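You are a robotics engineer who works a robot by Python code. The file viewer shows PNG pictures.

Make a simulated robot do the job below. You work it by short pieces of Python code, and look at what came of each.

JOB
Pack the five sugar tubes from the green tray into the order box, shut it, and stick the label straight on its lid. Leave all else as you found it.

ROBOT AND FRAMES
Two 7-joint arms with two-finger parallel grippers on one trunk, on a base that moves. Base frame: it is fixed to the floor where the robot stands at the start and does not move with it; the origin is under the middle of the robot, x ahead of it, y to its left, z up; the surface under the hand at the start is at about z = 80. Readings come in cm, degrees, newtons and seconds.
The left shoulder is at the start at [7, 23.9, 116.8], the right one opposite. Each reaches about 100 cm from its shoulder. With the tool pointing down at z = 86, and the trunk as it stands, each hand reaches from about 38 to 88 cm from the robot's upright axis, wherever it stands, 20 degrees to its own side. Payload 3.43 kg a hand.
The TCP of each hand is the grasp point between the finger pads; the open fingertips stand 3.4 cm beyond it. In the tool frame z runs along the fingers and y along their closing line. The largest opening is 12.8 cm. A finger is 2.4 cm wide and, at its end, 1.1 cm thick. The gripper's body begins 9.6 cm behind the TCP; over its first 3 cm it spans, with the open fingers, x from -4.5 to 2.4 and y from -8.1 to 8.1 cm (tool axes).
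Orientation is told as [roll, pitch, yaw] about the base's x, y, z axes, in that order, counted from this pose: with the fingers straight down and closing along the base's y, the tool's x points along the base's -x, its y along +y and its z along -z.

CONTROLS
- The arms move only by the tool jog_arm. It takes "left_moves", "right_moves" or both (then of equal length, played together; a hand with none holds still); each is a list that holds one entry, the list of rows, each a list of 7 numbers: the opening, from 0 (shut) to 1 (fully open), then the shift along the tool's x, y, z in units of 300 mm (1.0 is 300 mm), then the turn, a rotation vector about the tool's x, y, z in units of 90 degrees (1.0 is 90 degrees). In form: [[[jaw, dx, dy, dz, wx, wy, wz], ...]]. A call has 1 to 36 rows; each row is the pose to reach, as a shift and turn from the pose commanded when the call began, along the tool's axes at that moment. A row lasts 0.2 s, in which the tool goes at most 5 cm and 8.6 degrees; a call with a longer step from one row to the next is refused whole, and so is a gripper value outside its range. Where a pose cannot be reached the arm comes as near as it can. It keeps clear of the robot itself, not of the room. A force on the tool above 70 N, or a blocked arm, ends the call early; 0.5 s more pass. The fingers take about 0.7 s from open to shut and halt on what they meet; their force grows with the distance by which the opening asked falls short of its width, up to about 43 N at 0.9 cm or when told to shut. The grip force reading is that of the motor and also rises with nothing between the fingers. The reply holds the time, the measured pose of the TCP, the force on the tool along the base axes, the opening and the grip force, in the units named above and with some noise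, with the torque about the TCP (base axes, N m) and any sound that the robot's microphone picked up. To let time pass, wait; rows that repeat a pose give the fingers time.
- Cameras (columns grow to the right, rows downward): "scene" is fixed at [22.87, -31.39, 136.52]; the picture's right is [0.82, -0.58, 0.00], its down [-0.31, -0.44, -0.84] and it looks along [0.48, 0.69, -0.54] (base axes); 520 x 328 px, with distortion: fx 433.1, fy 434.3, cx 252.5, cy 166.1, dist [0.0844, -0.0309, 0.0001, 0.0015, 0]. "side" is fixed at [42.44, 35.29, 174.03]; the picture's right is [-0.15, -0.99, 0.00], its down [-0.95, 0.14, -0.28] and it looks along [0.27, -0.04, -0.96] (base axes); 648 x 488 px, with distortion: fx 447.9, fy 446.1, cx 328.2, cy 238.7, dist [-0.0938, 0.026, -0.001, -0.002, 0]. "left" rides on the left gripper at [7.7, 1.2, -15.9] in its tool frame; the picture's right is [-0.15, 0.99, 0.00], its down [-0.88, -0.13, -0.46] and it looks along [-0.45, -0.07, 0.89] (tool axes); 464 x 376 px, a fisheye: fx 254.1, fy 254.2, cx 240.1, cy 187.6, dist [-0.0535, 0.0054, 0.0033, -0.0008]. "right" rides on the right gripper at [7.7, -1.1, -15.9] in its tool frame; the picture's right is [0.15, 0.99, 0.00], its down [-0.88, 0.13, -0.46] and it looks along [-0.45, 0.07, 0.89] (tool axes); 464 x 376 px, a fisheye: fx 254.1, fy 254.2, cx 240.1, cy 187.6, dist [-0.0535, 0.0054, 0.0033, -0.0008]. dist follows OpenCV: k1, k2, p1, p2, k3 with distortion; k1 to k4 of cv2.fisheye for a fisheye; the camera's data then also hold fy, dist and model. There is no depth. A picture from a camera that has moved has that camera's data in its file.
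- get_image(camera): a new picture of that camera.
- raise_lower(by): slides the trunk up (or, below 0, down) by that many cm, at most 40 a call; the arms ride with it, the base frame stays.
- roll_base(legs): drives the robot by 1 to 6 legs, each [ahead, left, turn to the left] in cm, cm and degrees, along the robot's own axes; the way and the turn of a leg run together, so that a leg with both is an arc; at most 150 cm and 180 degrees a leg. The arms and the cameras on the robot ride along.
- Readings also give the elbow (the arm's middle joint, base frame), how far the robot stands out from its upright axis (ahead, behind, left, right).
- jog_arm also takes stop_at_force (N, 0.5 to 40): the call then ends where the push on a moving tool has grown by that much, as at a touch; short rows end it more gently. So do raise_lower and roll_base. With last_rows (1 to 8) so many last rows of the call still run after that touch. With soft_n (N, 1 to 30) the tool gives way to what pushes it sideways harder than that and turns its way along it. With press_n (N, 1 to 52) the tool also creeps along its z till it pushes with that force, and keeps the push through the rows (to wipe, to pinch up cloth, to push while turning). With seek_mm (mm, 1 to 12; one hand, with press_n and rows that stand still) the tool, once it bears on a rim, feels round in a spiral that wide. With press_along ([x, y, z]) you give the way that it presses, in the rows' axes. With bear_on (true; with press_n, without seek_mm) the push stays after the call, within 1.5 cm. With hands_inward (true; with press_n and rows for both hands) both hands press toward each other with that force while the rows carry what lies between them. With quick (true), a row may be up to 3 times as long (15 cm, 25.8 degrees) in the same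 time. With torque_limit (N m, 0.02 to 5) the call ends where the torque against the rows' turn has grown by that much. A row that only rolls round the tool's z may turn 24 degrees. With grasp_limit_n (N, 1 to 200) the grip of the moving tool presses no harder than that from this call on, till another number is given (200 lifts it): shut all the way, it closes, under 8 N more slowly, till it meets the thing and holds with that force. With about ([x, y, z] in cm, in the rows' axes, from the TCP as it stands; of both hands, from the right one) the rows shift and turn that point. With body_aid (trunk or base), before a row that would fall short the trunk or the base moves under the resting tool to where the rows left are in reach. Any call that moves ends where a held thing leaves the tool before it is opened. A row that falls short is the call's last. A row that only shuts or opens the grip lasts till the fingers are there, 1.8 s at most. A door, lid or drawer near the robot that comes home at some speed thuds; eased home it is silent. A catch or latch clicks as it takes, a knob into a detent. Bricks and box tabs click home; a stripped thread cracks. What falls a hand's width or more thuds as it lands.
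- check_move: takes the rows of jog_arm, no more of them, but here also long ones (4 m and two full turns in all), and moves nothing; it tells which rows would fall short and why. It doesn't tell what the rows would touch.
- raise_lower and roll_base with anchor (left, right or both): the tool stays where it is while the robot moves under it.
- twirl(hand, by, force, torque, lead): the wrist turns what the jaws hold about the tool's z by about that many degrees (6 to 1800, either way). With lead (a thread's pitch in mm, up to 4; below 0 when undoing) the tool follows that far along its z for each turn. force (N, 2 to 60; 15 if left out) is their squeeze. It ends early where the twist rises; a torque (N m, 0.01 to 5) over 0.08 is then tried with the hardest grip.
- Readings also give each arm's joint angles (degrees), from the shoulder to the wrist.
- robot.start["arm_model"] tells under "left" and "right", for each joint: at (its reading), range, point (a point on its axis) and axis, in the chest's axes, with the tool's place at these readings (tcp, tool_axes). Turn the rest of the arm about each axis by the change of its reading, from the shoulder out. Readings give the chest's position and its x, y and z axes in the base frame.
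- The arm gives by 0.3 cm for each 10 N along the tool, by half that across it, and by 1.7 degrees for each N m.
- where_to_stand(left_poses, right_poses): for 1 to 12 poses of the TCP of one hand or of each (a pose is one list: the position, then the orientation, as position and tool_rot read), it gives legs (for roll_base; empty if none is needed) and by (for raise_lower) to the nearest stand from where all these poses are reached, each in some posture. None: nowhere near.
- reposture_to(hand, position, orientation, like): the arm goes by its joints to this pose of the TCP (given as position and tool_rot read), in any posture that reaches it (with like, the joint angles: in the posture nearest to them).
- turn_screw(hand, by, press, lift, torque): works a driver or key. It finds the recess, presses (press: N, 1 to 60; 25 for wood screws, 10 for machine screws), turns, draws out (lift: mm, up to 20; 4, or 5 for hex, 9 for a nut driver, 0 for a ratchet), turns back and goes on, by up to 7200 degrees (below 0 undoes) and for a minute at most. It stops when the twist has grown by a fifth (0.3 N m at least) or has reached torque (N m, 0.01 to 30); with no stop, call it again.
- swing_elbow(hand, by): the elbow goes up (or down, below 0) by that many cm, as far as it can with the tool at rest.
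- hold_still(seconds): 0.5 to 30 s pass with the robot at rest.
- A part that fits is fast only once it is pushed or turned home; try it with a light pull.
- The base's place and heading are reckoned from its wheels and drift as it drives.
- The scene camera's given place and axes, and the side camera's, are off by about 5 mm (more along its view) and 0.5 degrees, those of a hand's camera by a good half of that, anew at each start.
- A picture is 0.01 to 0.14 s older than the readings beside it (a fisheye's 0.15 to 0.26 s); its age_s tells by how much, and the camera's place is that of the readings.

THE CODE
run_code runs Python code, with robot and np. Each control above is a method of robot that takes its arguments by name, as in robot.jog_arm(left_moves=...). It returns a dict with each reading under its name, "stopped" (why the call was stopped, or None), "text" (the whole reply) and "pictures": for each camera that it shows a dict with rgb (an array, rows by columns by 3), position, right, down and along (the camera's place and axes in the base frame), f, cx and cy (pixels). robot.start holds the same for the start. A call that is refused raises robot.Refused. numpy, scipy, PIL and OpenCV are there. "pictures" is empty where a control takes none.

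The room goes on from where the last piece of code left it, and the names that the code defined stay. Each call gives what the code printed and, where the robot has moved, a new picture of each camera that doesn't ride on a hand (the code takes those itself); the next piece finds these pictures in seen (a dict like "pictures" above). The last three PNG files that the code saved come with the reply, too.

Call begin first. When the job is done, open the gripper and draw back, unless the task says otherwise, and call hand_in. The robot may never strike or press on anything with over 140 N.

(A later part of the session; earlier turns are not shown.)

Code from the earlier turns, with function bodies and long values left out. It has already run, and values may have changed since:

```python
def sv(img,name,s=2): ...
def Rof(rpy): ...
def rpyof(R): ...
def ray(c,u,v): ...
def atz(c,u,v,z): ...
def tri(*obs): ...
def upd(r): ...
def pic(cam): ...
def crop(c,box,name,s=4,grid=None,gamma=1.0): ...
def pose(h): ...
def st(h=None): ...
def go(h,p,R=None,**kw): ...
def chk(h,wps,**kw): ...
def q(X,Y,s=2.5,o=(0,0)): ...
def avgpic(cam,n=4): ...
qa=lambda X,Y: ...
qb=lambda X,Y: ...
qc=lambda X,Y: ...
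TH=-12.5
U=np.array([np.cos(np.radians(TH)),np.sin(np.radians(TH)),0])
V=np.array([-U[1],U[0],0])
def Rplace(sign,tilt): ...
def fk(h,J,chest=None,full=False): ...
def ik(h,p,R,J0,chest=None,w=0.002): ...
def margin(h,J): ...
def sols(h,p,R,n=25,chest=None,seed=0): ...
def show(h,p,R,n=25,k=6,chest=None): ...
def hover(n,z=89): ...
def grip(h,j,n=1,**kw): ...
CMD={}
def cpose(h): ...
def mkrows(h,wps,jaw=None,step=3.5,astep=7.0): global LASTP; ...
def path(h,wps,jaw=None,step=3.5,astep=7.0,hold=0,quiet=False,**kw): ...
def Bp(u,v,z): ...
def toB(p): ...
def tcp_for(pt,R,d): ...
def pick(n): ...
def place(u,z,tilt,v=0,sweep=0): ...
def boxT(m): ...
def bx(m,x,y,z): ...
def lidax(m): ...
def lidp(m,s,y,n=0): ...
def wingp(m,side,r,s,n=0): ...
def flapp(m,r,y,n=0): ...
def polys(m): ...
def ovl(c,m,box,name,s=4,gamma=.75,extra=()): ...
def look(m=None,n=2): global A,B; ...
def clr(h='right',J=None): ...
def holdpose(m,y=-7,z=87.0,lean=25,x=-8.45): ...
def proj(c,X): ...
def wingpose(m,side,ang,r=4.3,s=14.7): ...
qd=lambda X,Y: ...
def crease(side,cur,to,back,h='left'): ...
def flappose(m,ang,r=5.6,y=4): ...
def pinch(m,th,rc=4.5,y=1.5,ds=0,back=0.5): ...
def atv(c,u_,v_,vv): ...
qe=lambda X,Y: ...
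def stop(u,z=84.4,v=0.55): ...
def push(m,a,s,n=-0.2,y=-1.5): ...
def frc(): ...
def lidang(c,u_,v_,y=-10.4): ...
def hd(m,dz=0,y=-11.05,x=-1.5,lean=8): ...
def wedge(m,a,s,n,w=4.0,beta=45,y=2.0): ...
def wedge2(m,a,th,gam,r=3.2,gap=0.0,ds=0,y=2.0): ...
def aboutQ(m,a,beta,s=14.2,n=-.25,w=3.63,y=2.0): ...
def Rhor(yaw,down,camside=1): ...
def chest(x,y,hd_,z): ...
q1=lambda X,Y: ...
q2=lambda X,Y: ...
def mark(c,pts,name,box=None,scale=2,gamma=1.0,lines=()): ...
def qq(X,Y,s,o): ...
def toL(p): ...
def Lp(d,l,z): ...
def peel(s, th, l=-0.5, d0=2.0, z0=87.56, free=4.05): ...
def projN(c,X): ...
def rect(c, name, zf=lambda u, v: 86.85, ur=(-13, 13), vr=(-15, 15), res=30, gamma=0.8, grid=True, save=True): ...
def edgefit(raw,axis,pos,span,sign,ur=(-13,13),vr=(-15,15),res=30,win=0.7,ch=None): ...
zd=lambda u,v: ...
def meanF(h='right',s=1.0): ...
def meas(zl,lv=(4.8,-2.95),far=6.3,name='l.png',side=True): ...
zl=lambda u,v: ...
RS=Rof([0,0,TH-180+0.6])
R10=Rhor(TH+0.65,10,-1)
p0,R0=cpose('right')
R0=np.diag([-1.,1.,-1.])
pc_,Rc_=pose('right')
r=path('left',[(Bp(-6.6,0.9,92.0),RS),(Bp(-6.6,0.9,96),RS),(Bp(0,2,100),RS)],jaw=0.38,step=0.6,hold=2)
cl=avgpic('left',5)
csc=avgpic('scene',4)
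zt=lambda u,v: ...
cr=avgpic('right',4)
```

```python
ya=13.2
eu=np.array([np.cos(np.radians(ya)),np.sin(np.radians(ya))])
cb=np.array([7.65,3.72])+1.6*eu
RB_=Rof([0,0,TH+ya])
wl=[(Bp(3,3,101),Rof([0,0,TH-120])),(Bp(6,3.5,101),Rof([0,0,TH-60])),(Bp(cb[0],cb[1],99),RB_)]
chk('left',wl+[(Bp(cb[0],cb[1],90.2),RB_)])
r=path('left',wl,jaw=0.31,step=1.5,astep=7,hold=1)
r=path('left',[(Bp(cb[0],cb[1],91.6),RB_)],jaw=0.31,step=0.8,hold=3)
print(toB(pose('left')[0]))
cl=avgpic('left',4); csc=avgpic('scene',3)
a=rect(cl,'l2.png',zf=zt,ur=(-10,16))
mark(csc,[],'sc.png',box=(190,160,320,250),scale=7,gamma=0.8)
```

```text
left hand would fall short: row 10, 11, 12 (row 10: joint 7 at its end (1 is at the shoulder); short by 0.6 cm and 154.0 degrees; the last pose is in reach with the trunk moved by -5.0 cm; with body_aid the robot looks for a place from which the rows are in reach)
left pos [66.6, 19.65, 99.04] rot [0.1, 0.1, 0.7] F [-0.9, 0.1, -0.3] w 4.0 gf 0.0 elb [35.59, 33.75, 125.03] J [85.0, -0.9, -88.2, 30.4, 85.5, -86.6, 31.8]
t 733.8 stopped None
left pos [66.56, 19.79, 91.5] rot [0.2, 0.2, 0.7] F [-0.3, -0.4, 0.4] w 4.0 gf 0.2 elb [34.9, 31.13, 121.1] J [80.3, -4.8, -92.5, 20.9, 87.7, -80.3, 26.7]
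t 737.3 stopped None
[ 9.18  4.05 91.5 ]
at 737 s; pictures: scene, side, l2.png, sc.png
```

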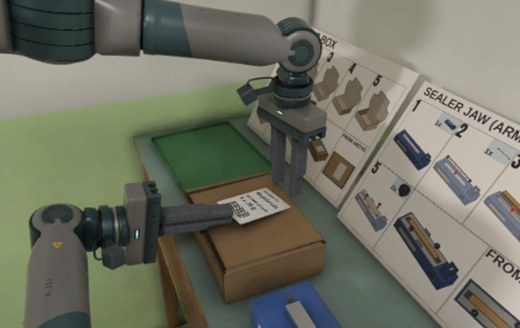

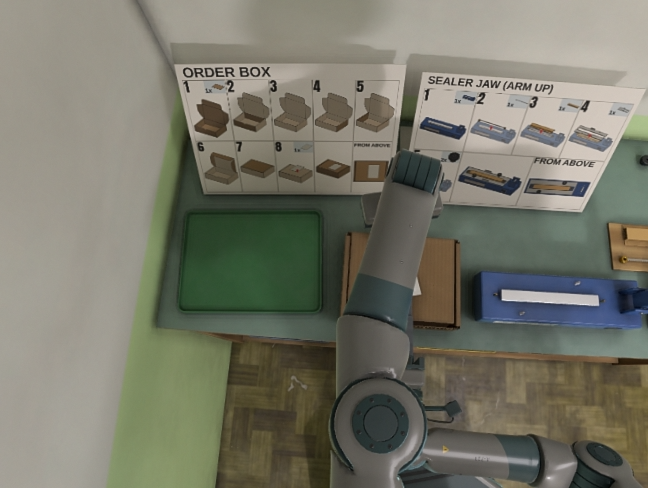

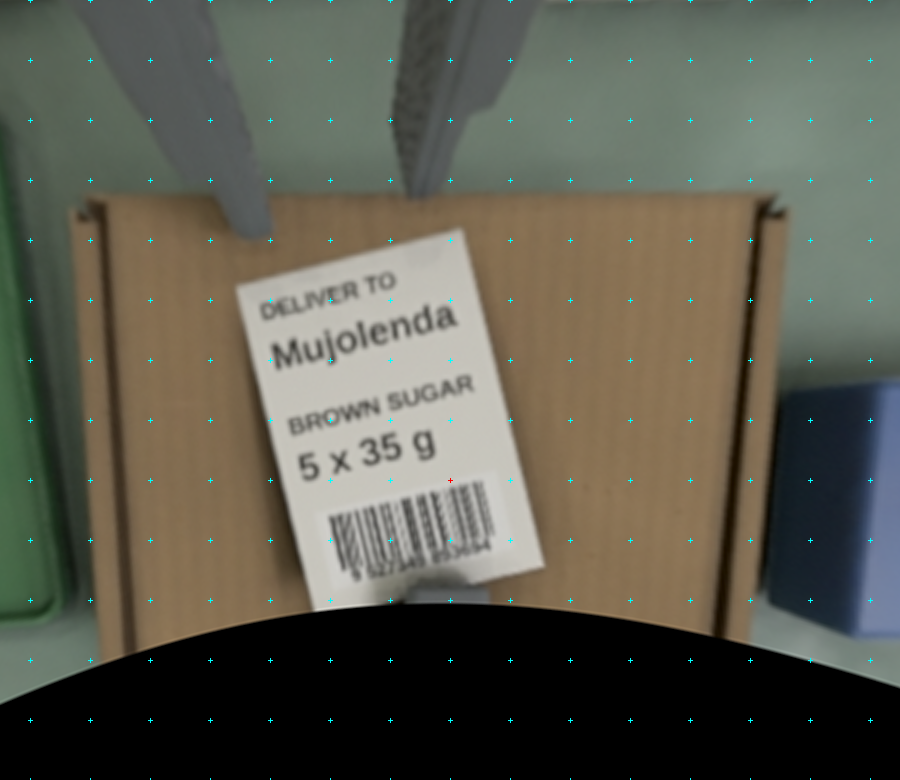

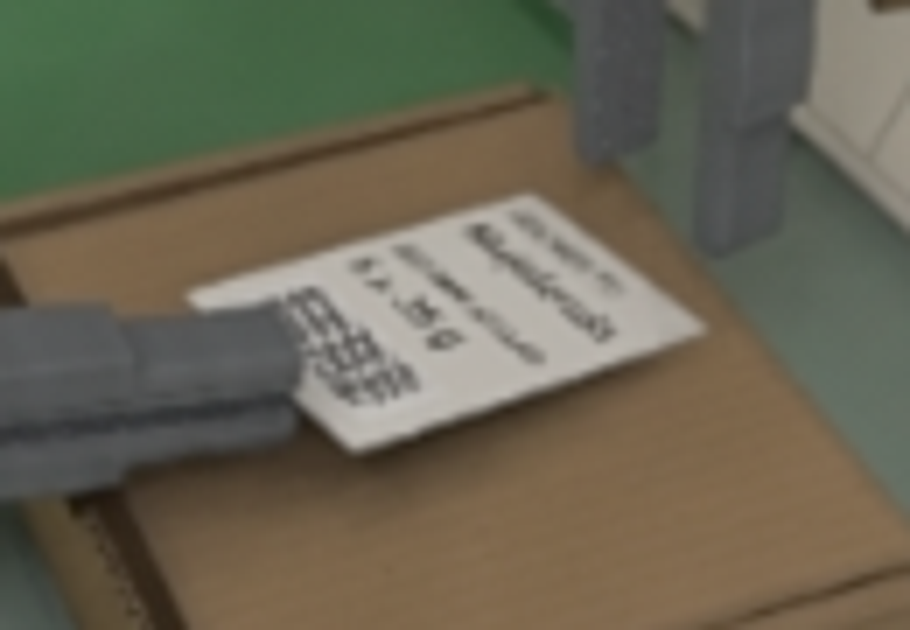

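```python
cb2=cb-0.4*eu+np.array([0,-0.2])
r=path('left',[(Bp(cb2[0],cb2[1],90.9),RB_)],jaw=0.31,step=0.4,hold=1,quiet=True)
for z in np.arange(90.6,89.6,-0.15):
    r=path('left',[(Bp(cb2[0],cb2[1],z),RB_)],jaw=0.31,step=0.4,hold=1,quiet=True)
    f,t=meanF('left',0.5)
    print(round(z,2),toB(pose('left')[0]),f,t)
    if f[2]>1.2: break
cl=avgpic('left',4); csc=avgpic('scene',3)
a=rect(cl,'l2.png',zf=zt,ur=(-10,16))
mark(csc,[],'sc.png',box=(190,160,320,250),scale=7,gamma=0.8)
```

```text
90.6 [ 8.87  3.77 90.67] [ 0.52  0.   -0.12] [ 0.02 -0.01 -0.01]
90.45 [ 8.77  3.74 90.44] [-0.01 -0.56  0.39] [ 0.02 -0.02 -0.03]
90.3 [ 8.85  3.9  90.19] [ 0.37  0.19 -0.07] [ 0.   -0.01 -0.02]
90.15 [ 8.78  3.67 90.26] [-0.41 -0.16 -0.36] [ 0.05 -0.01  0.01]
90.0 [ 8.88  3.9  90.12] [-0.41  0.05  2.73] [ 0.03 -0.03  0.01]
at 745 s; pictures: scene, side, l2.png, sc.png
```

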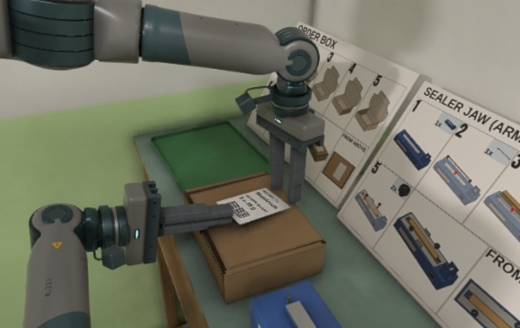

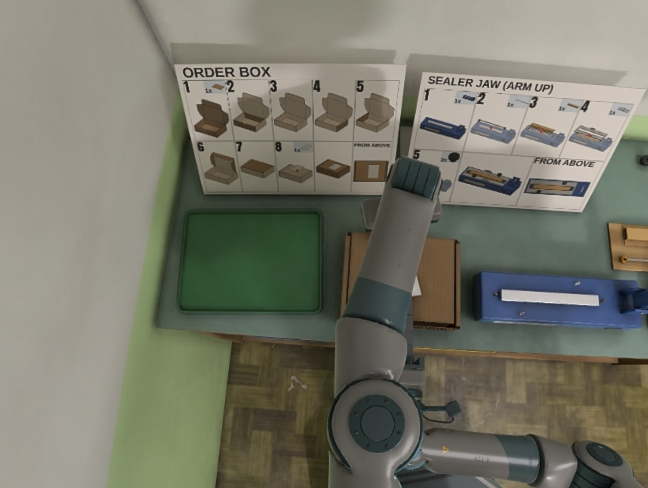

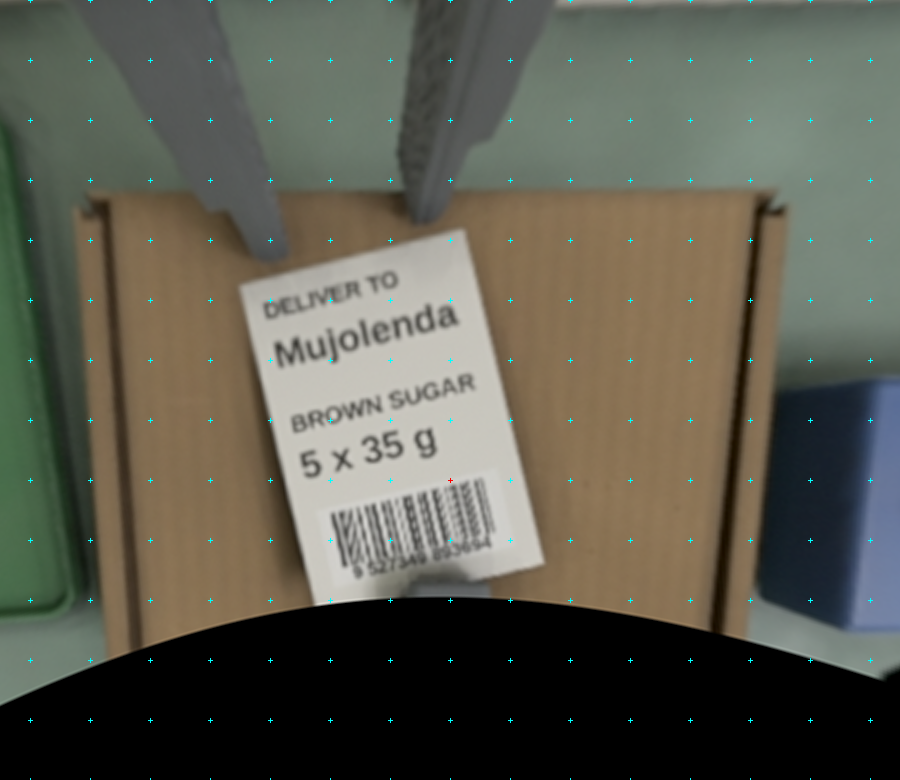

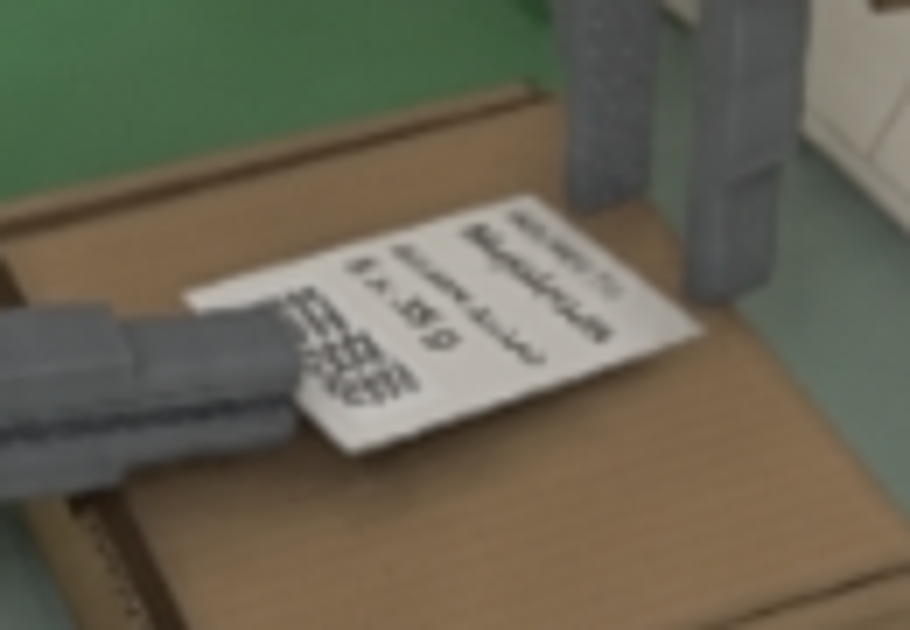

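```python
def tipPose(tu,tv,yaw,pitch,ztcp):
    e=np.array([np.cos(np.radians(yaw)),np.sin(np.radians(yaw))]); k=3.4*np.cos(np.radians(pitch))
    return (Bp(tu-k*e[0],tv-k*e[1],ztcp),Rhor(TH+yaw,pitch,-1))
w1=tipPose(-3.40+1.3*eu[0],0.49+1.3*eu[1],0.65,10,89.1)
print(toB(w1[0]),np.round(rpyof(w1[1]),1),toB(cpose('right')[0]),np.round(rpyof(cpose('right')[1]),1))
r=path('right',[w1],jaw=0.04,step=0.2,astep=1,hold=2,stop_at_force=2)
print(toB(pose('right')[0]))
cl=avgpic('left',4); csc=avgpic('scene',3)
a=rect(cl,'l2.png',zf=zt,ur=(-10,16))
mark(csc,[],'sc.png',box=(190,160,320,250),scale=7,gamma=0.8)
```

```text
[-5.48  0.75 89.1 ] [-80.    0.   78.2] [-6.76  0.43 89.07] [-79.9   0.   78.1]
right pos [51.64, 19.69, 89.07] rot [-79.8, 0.1, 78.1] F [0.1, 0.8, 0.9] w 0.47 gf 0.1 elb [16.93, -7.11, 93.03] J [32.2, 0.4, -72.1, 86.0, -48.8, -85.6, -6.7]
t 746.8 stopped None
[-5.36  0.73 89.07]
at 747 s; pictures: scene, side, l2.png, sc.png
```

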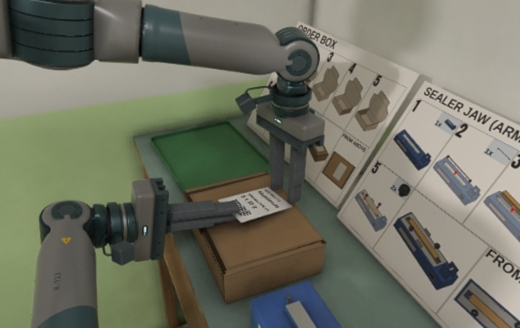

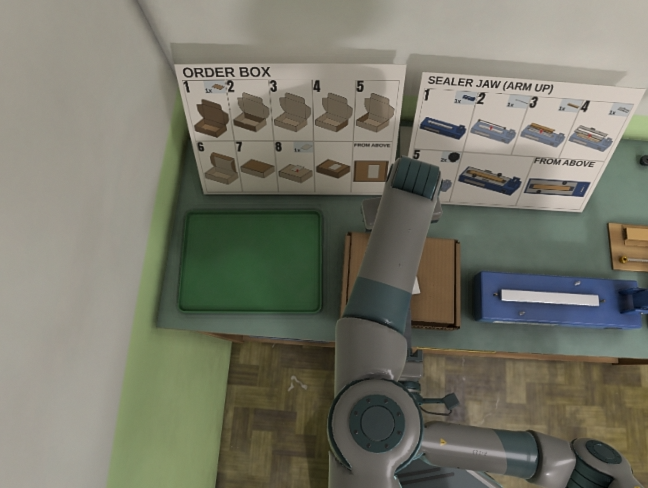

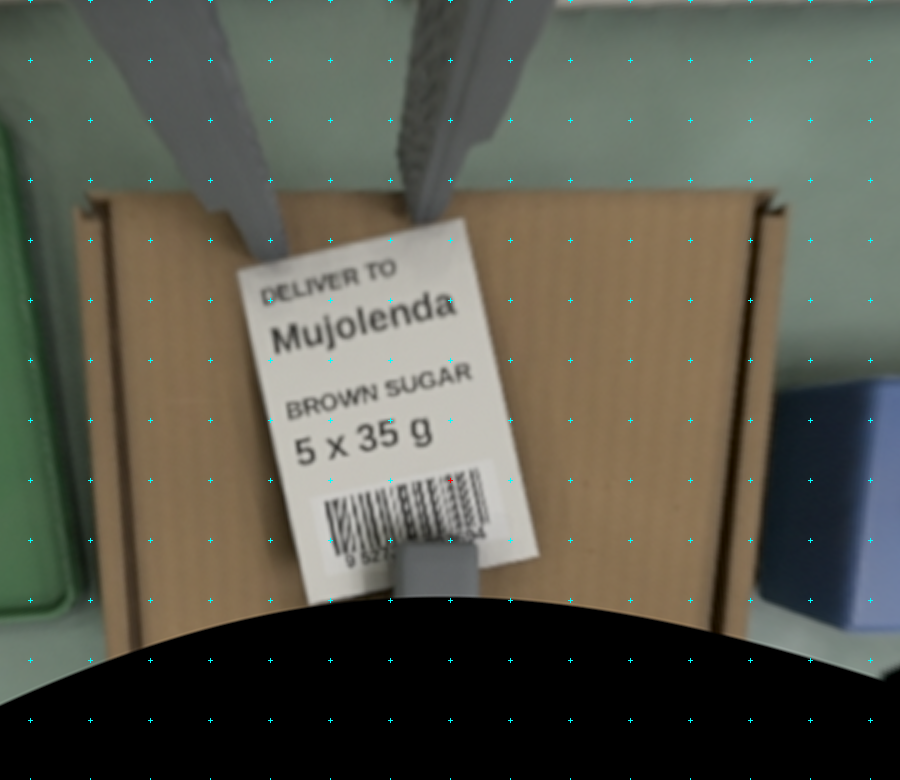

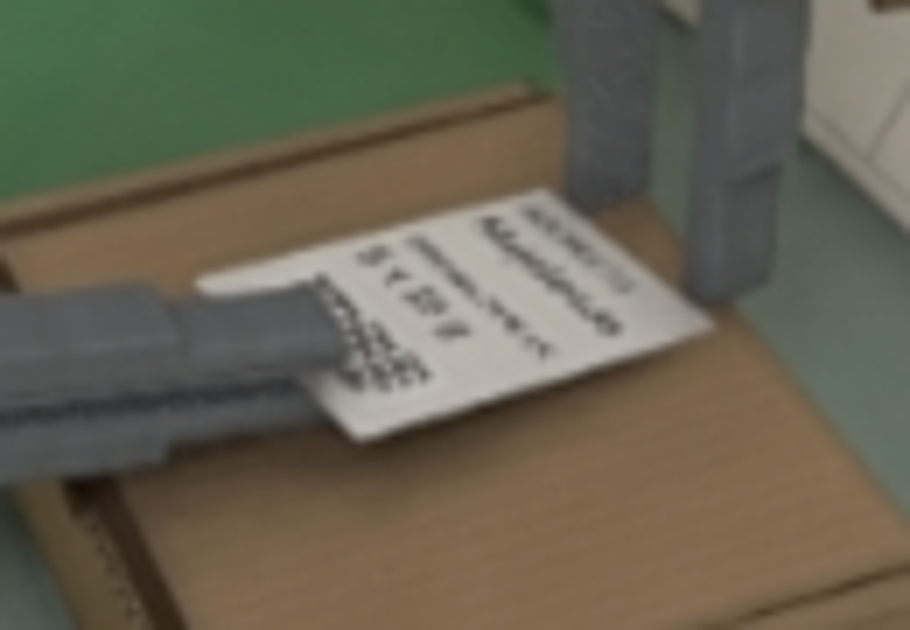

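```python
w2=tipPose(-2.13+0.65*eu[0],0.79+0.65*eu[1]+0.45,12.7,9.5,89.1)
r=path('right',[w2],jaw=0.04,step=0.2,astep=1.2,hold=2,stop_at_force=2)
print(toB(pose('right')[0]))
cl=avgpic('left',3)
a=rect(cl,'l.png',zf=zt,ur=(-10,16))
if not r['stopped']:
    r=grip('right',0.0,n=3)
    print(meanF('right',0.5))
    cl=avgpic('left',3)
    a=rect(cl,'l2.png',zf=zt,ur=(-10,16))
```

```text
right pos [52.22, 19.47, 89.16] rot [-80.2, 0.0, 90.2] F [0.1, 0.6, 0.4] w 0.47 gf 0.1 elb [17.47, -12.57, 93.44] J [33.4, 7.5, -73.8, 92.4, -44.6, -74.8, -7.6]
t 749.6 stopped None
[-4.75  0.64 89.16]
right pos [52.19, 19.49, 89.17] rot [-80.2, 0.0, 90.2] F [-0.8, 0.5, 0.0] w 0.0 gf 26.9 elb [17.47, -12.57, 93.44] J [33.4, 7.6, -73.8, 92.5, -44.4, -74.8, -7.7]
t 750.6 stopped None
(array([-0.35,  0.24, -0.14]), array([ 0.01, -0.02,  0.04]))
at 751 s; pictures: scene, side, l.png, l2.png
```

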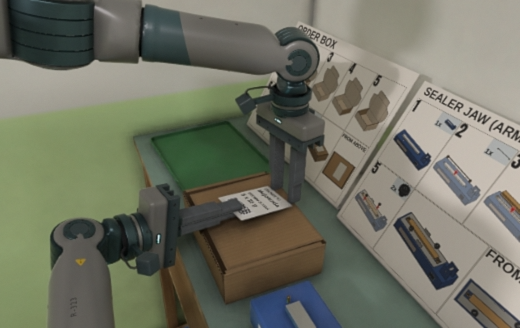

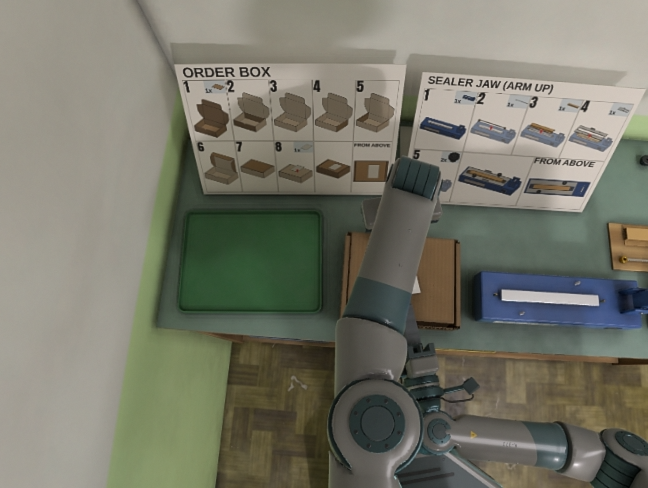

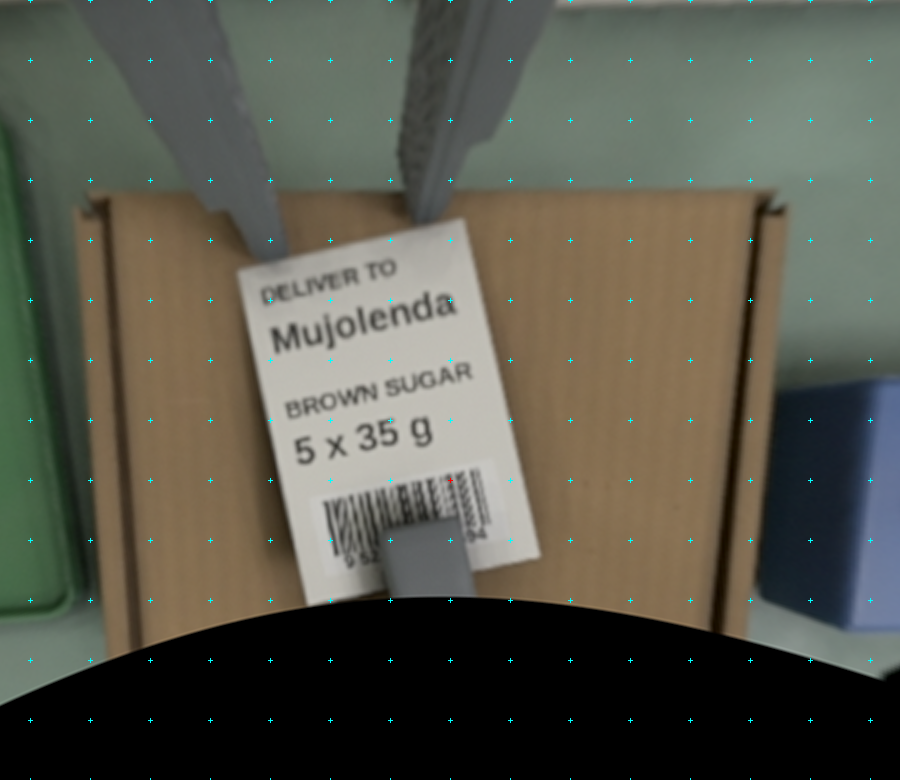

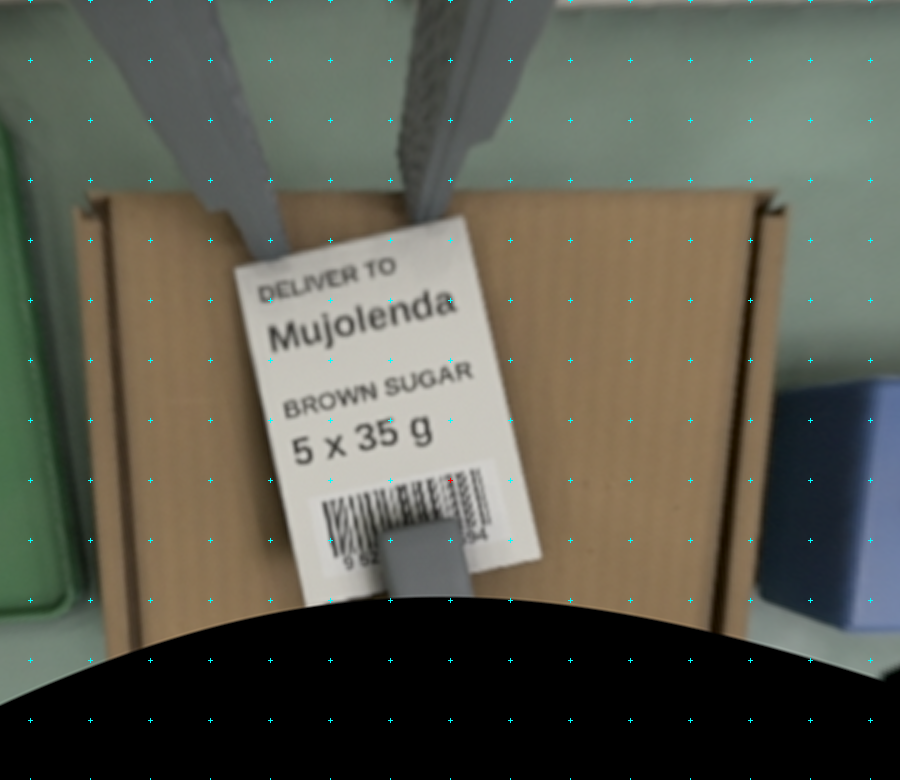

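```python
pc_,Rc_=cpose('right')
r=path('right',[(pc_-0.6*(eu[0]*U+eu[1]*V)+np.array([0,0,0.7]),Rc_)],jaw=0.0,step=0.3,hold=1,stop_at_force=3)
assert not r['stopped']
r=path('left',[(Bp(cb2[0],cb2[1],92),RB_),(Bp(6,3.5,101),Rof([0,0,TH-10])),(Bp(3,3,102),Rof([0,0,TH-90]))],jaw=0.38,step=1.5,astep=7,hold=1)
r=path('right',[(Bp(-6.35,0.6,89.7),R10)],jaw=0.0,step=0.4,astep=1.5,hold=2,stop_at_force=3)
r=path('left',[(Bp(-3,2,100),Rof([0,0,TH-150])),(Bp(-6.9,0.9,97),RS)],jaw=0.38,step=1.5,astep=7,hold=3)
tb=toB(pose('right')[0]); print(tb)
cl=avgpic('left',5)
a=rect(cl,'l.png',zf=lambda u,v: tb[2]-(u-tb[0])*np.tan(np.radians(10))); a2=rect(cl,'l2.png',zf=zd,save=False)
print('label L',edgefit(a,'v',4.8,(-4,5.5),1),'R',edgefit(a,'v',-2.9,(-4,5.5),-1),'far',edgefit(a,'u',6.5,(-2,4),1),'near',edgefit(a,'u',-4.8,(2.5,4.2),-1))
print('lid L',edgefit(a2,'v',11.5,(-7,7),1,win=0.3),'R',edgefit(a2,'v',-9.5,(-7,6),-1,win=0.4))
```

```text
right pos [51.61, 19.37, 89.99] rot [-80.2, 0.0, 90.1] F [0.4, 0.0, 0.0] w 0.0 gf 26.7 elb [17.45, -12.66, 93.45] J [33.2, 7.8, -73.7, 94.4, -44.3, -75.9, -8.9]
t 752.3 stopped None
left pos [60.29, 20.02, 101.92] rot [0.0, -0.4, -102.5] F [0.3, -0.1, 0.3] w 4.89 gf 0.2 elb [35.5, 43.75, 127.26] J [88.2, 12.2, -91.0, 62.1, 89.1, -87.6, -52.7]
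t 757.7 stopped None
right pos [50.68, 19.8, 89.75] rot [-80.0, -0.1, 78.2] F [0.1, 0.2, 0.3] w 0.0 gf 26.6 elb [16.25, -7.06, 92.4] J [31.6, 0.7, -72.2, 88.5, -49.3, -86.9, -7.8]
t 760.1 stopped None
left pos [50.29, 20.08, 97.11] rot [0.1, -0.4, 168.1] F [0.0, 0.0, -0.2] w 4.89 gf 0.1 elb [34.05, 49.91, 124.92] J [84.9, 20.2, -94.4, 87.4, 85.6, -83.8, -124.6]
t 763.6 stopped None
[-6.32  0.58 89.77]
label L (4.93, 0.31, 0.005) R (-2.83, 0.23, 0.006) far (6.53, 0.4, 0.007) near (-4.91, 0.59, 0.005)
lid L (11.61, 0.14, 0.01) R (-9.64, 0.5, 0.007)
at 764 s; pictures: scene, side, l.png
```

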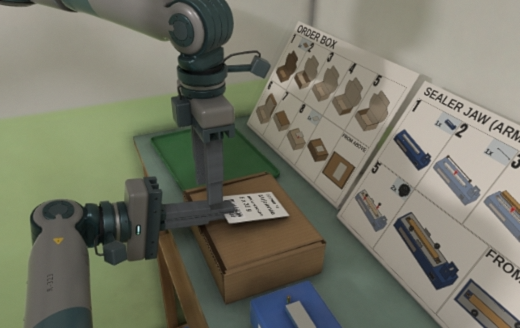

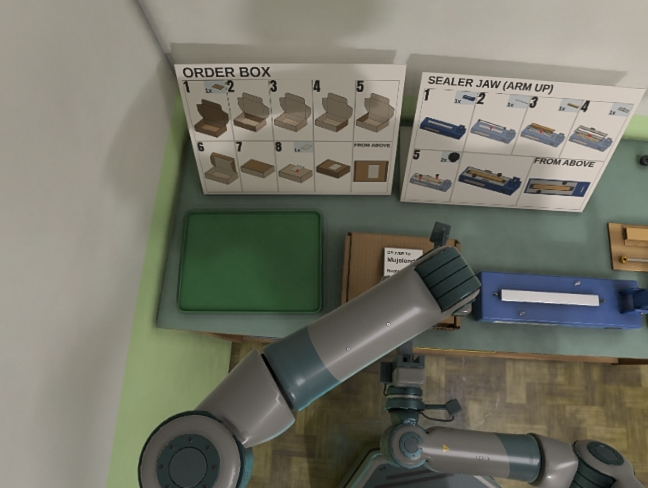

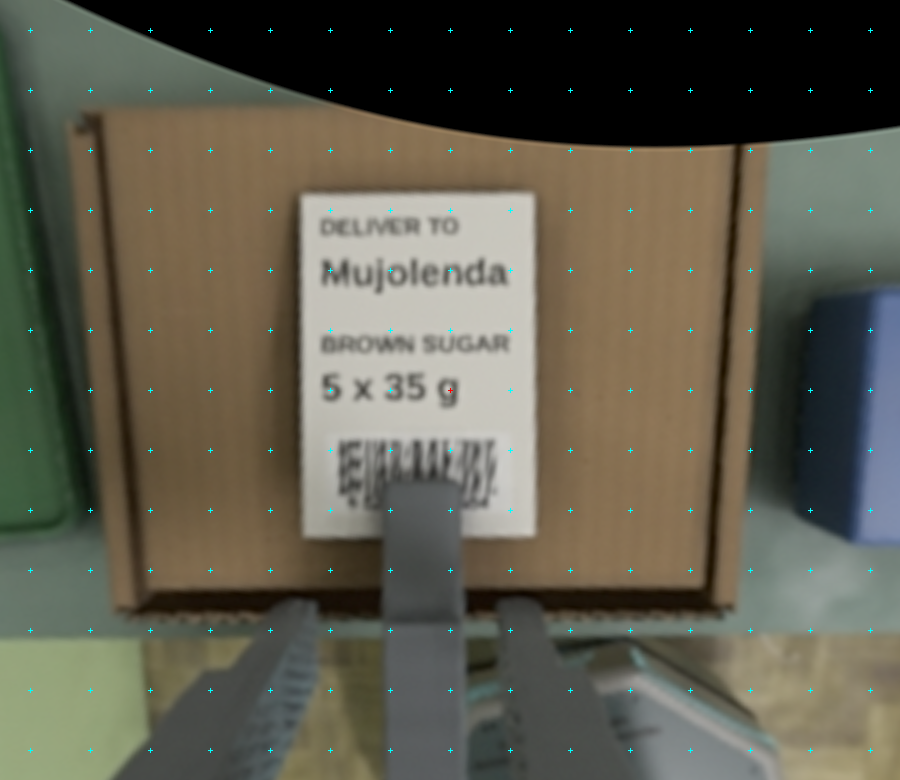

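```python
RS=Rof([0,0,TH-180+0.4])
r=path('left',[(Bp(-6.9,0.95,90.8),RS)],jaw=0.38,step=0.5,hold=2,stop_at_force=3)
assert not r['stopped']
for z in [89.2,89.05,88.92,88.8]:
    r=path('right',[(Bp(-6.35,0.6,z),R10)],jaw=0.0,step=0.3,astep=1,hold=1,quiet=True)
    f,t=meanF(s=0.5)
    print(z,toB(pose('right')[0]),f,t)
    if t[1]<-0.06 or f[2]>1: break
r=path('left',[(Bp(-6.4,0.95,90.8),RS)],jaw=0.38,step=0.3,hold=2,stop_at_force=2)
print(toB(pose('left')[0]))
cl=avgpic('left',4)
tb=toB(pose('right')[0])
a=rect(cl,'l.png',zf=lambda u,v: tb[2]-(u-tb[0])*np.tan(np.radians(10)))
print('label L',edgefit(a,'v',4.8,(-4,5),1),'R',edgefit(a,'v',-2.9,(-4,5),-1))
```

```text
left pos [50.27, 20.3, 90.87] rot [-0.1, 0.0, 168.1] F [0.7, 0.4, 0.7] w 4.89 gf 0.0 elb [33.79, 49.27, 121.73] J [81.5, 19.7, -97.8, 85.7, 82.3, -78.8, -124.7]
t 766.8 stopped None
89.2 [-6.39  0.65 89.21] [0.34 0.05 0.01] [-0.01  0.    0.01]
89.05 [-6.4   0.59 89.03] [0.21 0.35 0.43] [-0.02  0.02 -0.05]
88.92 [-6.4   0.5  88.79] [ 0.35 -0.2   0.84] [ 0.   -0.14 -0.04]
left pos [50.61, 20.13, 90.85] rot [-0.1, 0.0, 168.1] F [-0.2, 0.4, -0.3] w 4.89 gf 0.0 elb [34.12, 49.0, 121.6] J [81.5, 19.3, -97.7, 84.9, 82.4, -78.8, -125.1]
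t 771.1 stopped None
[-6.46  0.93 90.85]
label L (5.01, 0.22, 0.004) R (-2.8, 0.03, 0.005)
at 771 s; pictures: scene, side, l.png
```

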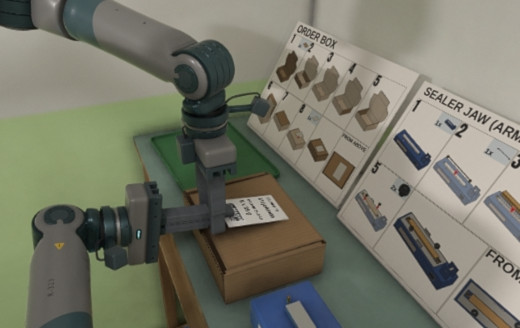

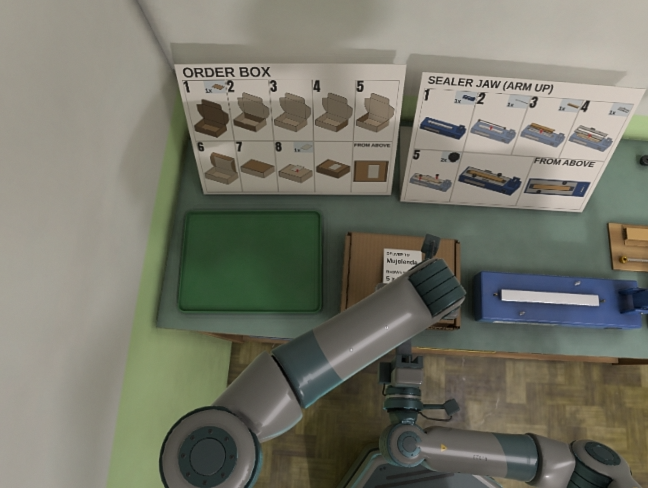

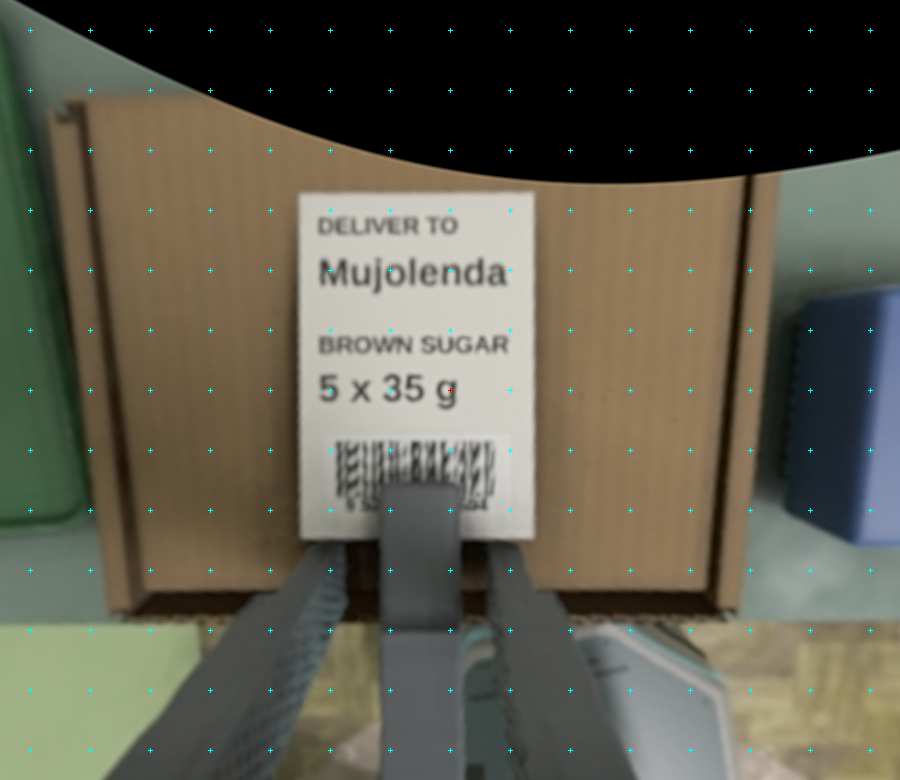

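```python
r=path('right',[(Bp(-6.35,0.6,89.02),R10)],jaw=0.0,step=0.3,astep=1,hold=1,quiet=True)
r=grip('right',0.04,n=3)
rows=[[0.04,0,0,-0.13*k/30,0,0,0] for k in range(1,11)]
r=robot.jog_arm(right_moves=[rows+[rows[-1]]*2],stop_at_force=3); upd(r); CMD.pop('right',None); st()
cl=avgpic('left',4)
a=rect(cl,'l.png',zf=zt)
print('label L',edgefit(a,'v',4.9,(-4,5),1),'R',edgefit(a,'v',-2.8,(-4,5),-1))
cr=avgpic('right',3); mark(cr,[],'r.png',box=(140,20,380,260),scale=4,gamma=0.8)
```

```text
right pos [50.73, 19.83, 88.95] rot [-80.0, -0.1, 78.3] F [0.2, -0.4, -0.1] w 0.59 gf 0.0 elb [16.66, -7.51, 92.0] J [31.6, 0.8, -72.5, 87.8, -49.3, -86.6, -7.1]
t 772.9 stopped None
left pos [50.66, 20.12, 90.83] rot [-0.1, 0.1, 168.1] F [0.7, 0.5, 0.1] w 4.89 gf 0.1 elb [34.12, 49.0, 121.6] J [81.5, 19.2, -97.7, 84.8, 82.4, -78.8, -125.2]
right pos [49.43, 20.1, 89.21] rot [-80.0, -0.1, 78.3] F [0.4, -0.5, 0.2] w 0.59 gf 0.1 elb [15.86, -7.25, 91.81] J [30.8, 0.7, -72.9, 89.5, -50.1, -87.9, -8.0]
t 775.5 stopped None
label L (4.99, -0.88, 0.004) R (-2.74, -0.38, 0.003)
at 776 s; pictures: scene, side, l.png, r.png
```

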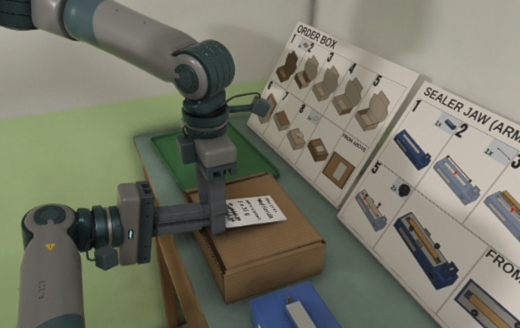

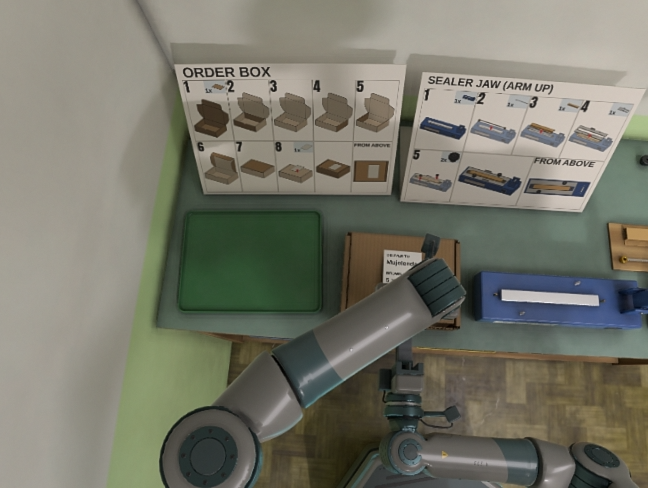

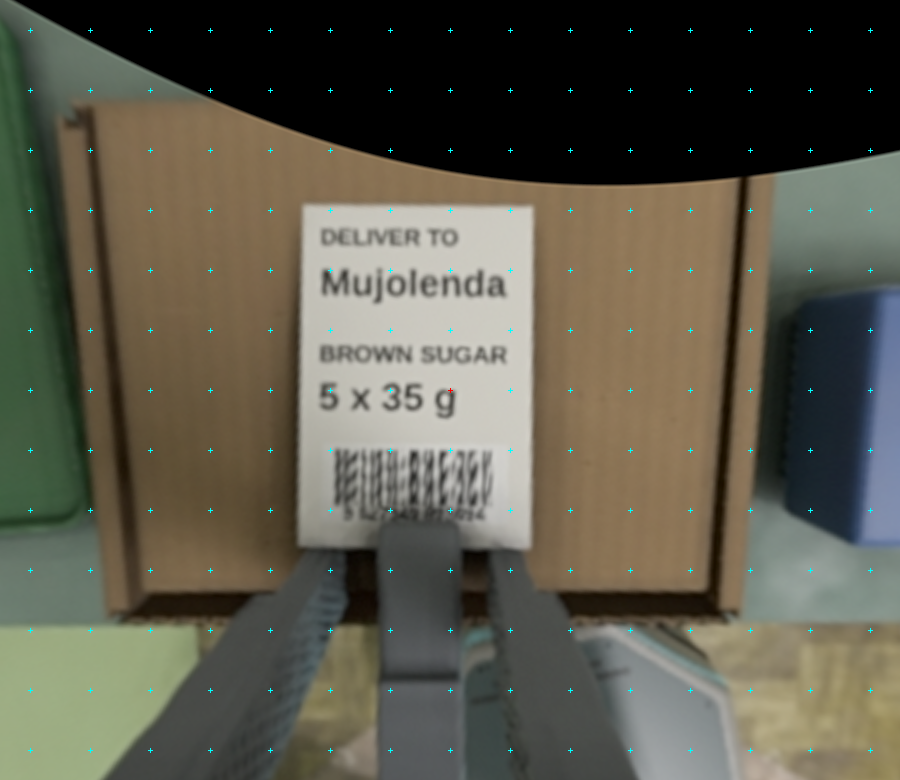

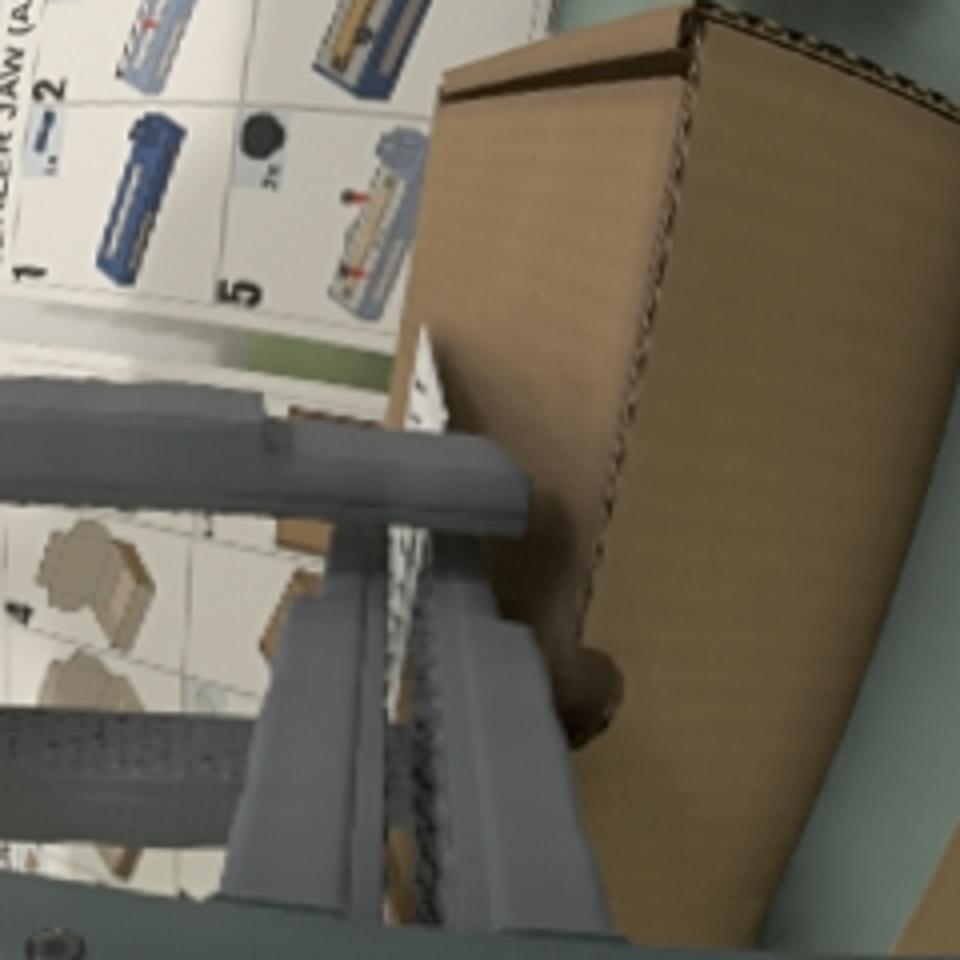

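```python
RS=Rof([0,0,TH-180+1.3])
r=path('left',[(Bp(-6.35,0.95,90.8),RS)],jaw=0.38,step=0.3,astep=0.5,hold=2)
rows=[[0.04,0,0,-0.1*k/30,0,0,0] for k in range(1,4)]
r=robot.jog_arm(right_moves=[rows+[rows[-1]]*2],stop_at_force=3); upd(r); CMD.pop('right',None)
cl=avgpic('left',4)
a=rect(cl,'l.png',zf=zt); a2=rect(cl,'l2.png',zf=zd,save=False)
eL=edgefit(a,'v',4.9,(-4,5),1);eR=edgefit(a,'v',-2.8,(-4,5),-1);dLd=edgefit(a2,'v',11.5,(-7,7),1,win=0.3);dRd=edgefit(a2,'v',-9.55,(-7,5),-1,win=0.4)
print(eL,eR,dLd,dRd)
err=(eL[1]+eR[1]-dLd[1]-dRd[1])/2; print('skew',err)
if abs(err)<0.8:
    rows=[[0.04,0,0,-0.12*k/30,0,0,0] for k in range(1,16)]
    r=robot.jog_arm(right_moves=[rows+[rows[-1]]*3],stop_at_force=3); upd(r); CMD.pop('right',None); st()
    print(r['text'][-200:])
    cl=avgpic('left',4)
    a=rect(cl,'l2.png',zf=zd)
    print(edgefit(a,'v',4.9,(-4,5),1),edgefit(a,'v',-2.8,(-4,5),-1))
    cr=avgpic('right',3); mark(cr,[],'r.png',box=(140,20,380,260),scale=4,gamma=0.8)
```

```text
left pos [50.72, 20.07, 90.74] rot [0.1, 0.2, 168.6] F [-1.1, -0.2, 0.9] w 4.89 gf 0.0 elb [34.1, 48.98, 121.51] J [81.3, 19.1, -97.6, 84.4, 82.4, -78.8, -124.9]
t 776.4 stopped None
(5.11, -0.56, 0.003) (-2.62, -0.01, 0.004) (11.58, -0.08, 0.009) (-9.58, 0.38, 0.006)
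skew -0.43500000000000005
left pos [50.72, 20.08, 90.73] rot [0.0, 0.2, 168.6] F [-0.3, -0.2, 0.6] w 4.89 gf 0.0 elb [33.92, 48.75, 121.64] J [81.1, 19.0, -97.8, 84.2, 82.2, -78.5, -125.0]
right pos [47.63, 20.57, 89.37] rot [-80.0, -0.1, 78.3] F [-0.2, -0.9, 0.1] w 0.59 gf 0.1 elb [15.22, -7.03, 91.7] J [29.5, 0.4, -74.0, 91.0, -51.3, -89.6, -8.4]
t 781.5 stopped None
ot x, y, heading: [-13.77, 13.65, 0.3]
stands out: [74.3, 29.9, 42.4, 30.5]
chest position: [-13.35, 13.96, 128.56]
chest axes: [[1.0, 0.0029, -0.0041], [-0.0029, 1.0, -0.0007], [0.0041, 0.0007, 1.0]]
(5.19, 0.89, 0.064) (-2.5, 1.48, 0.004)
at 782 s; pictures: scene, side, l.png, l2.png, r.png
```

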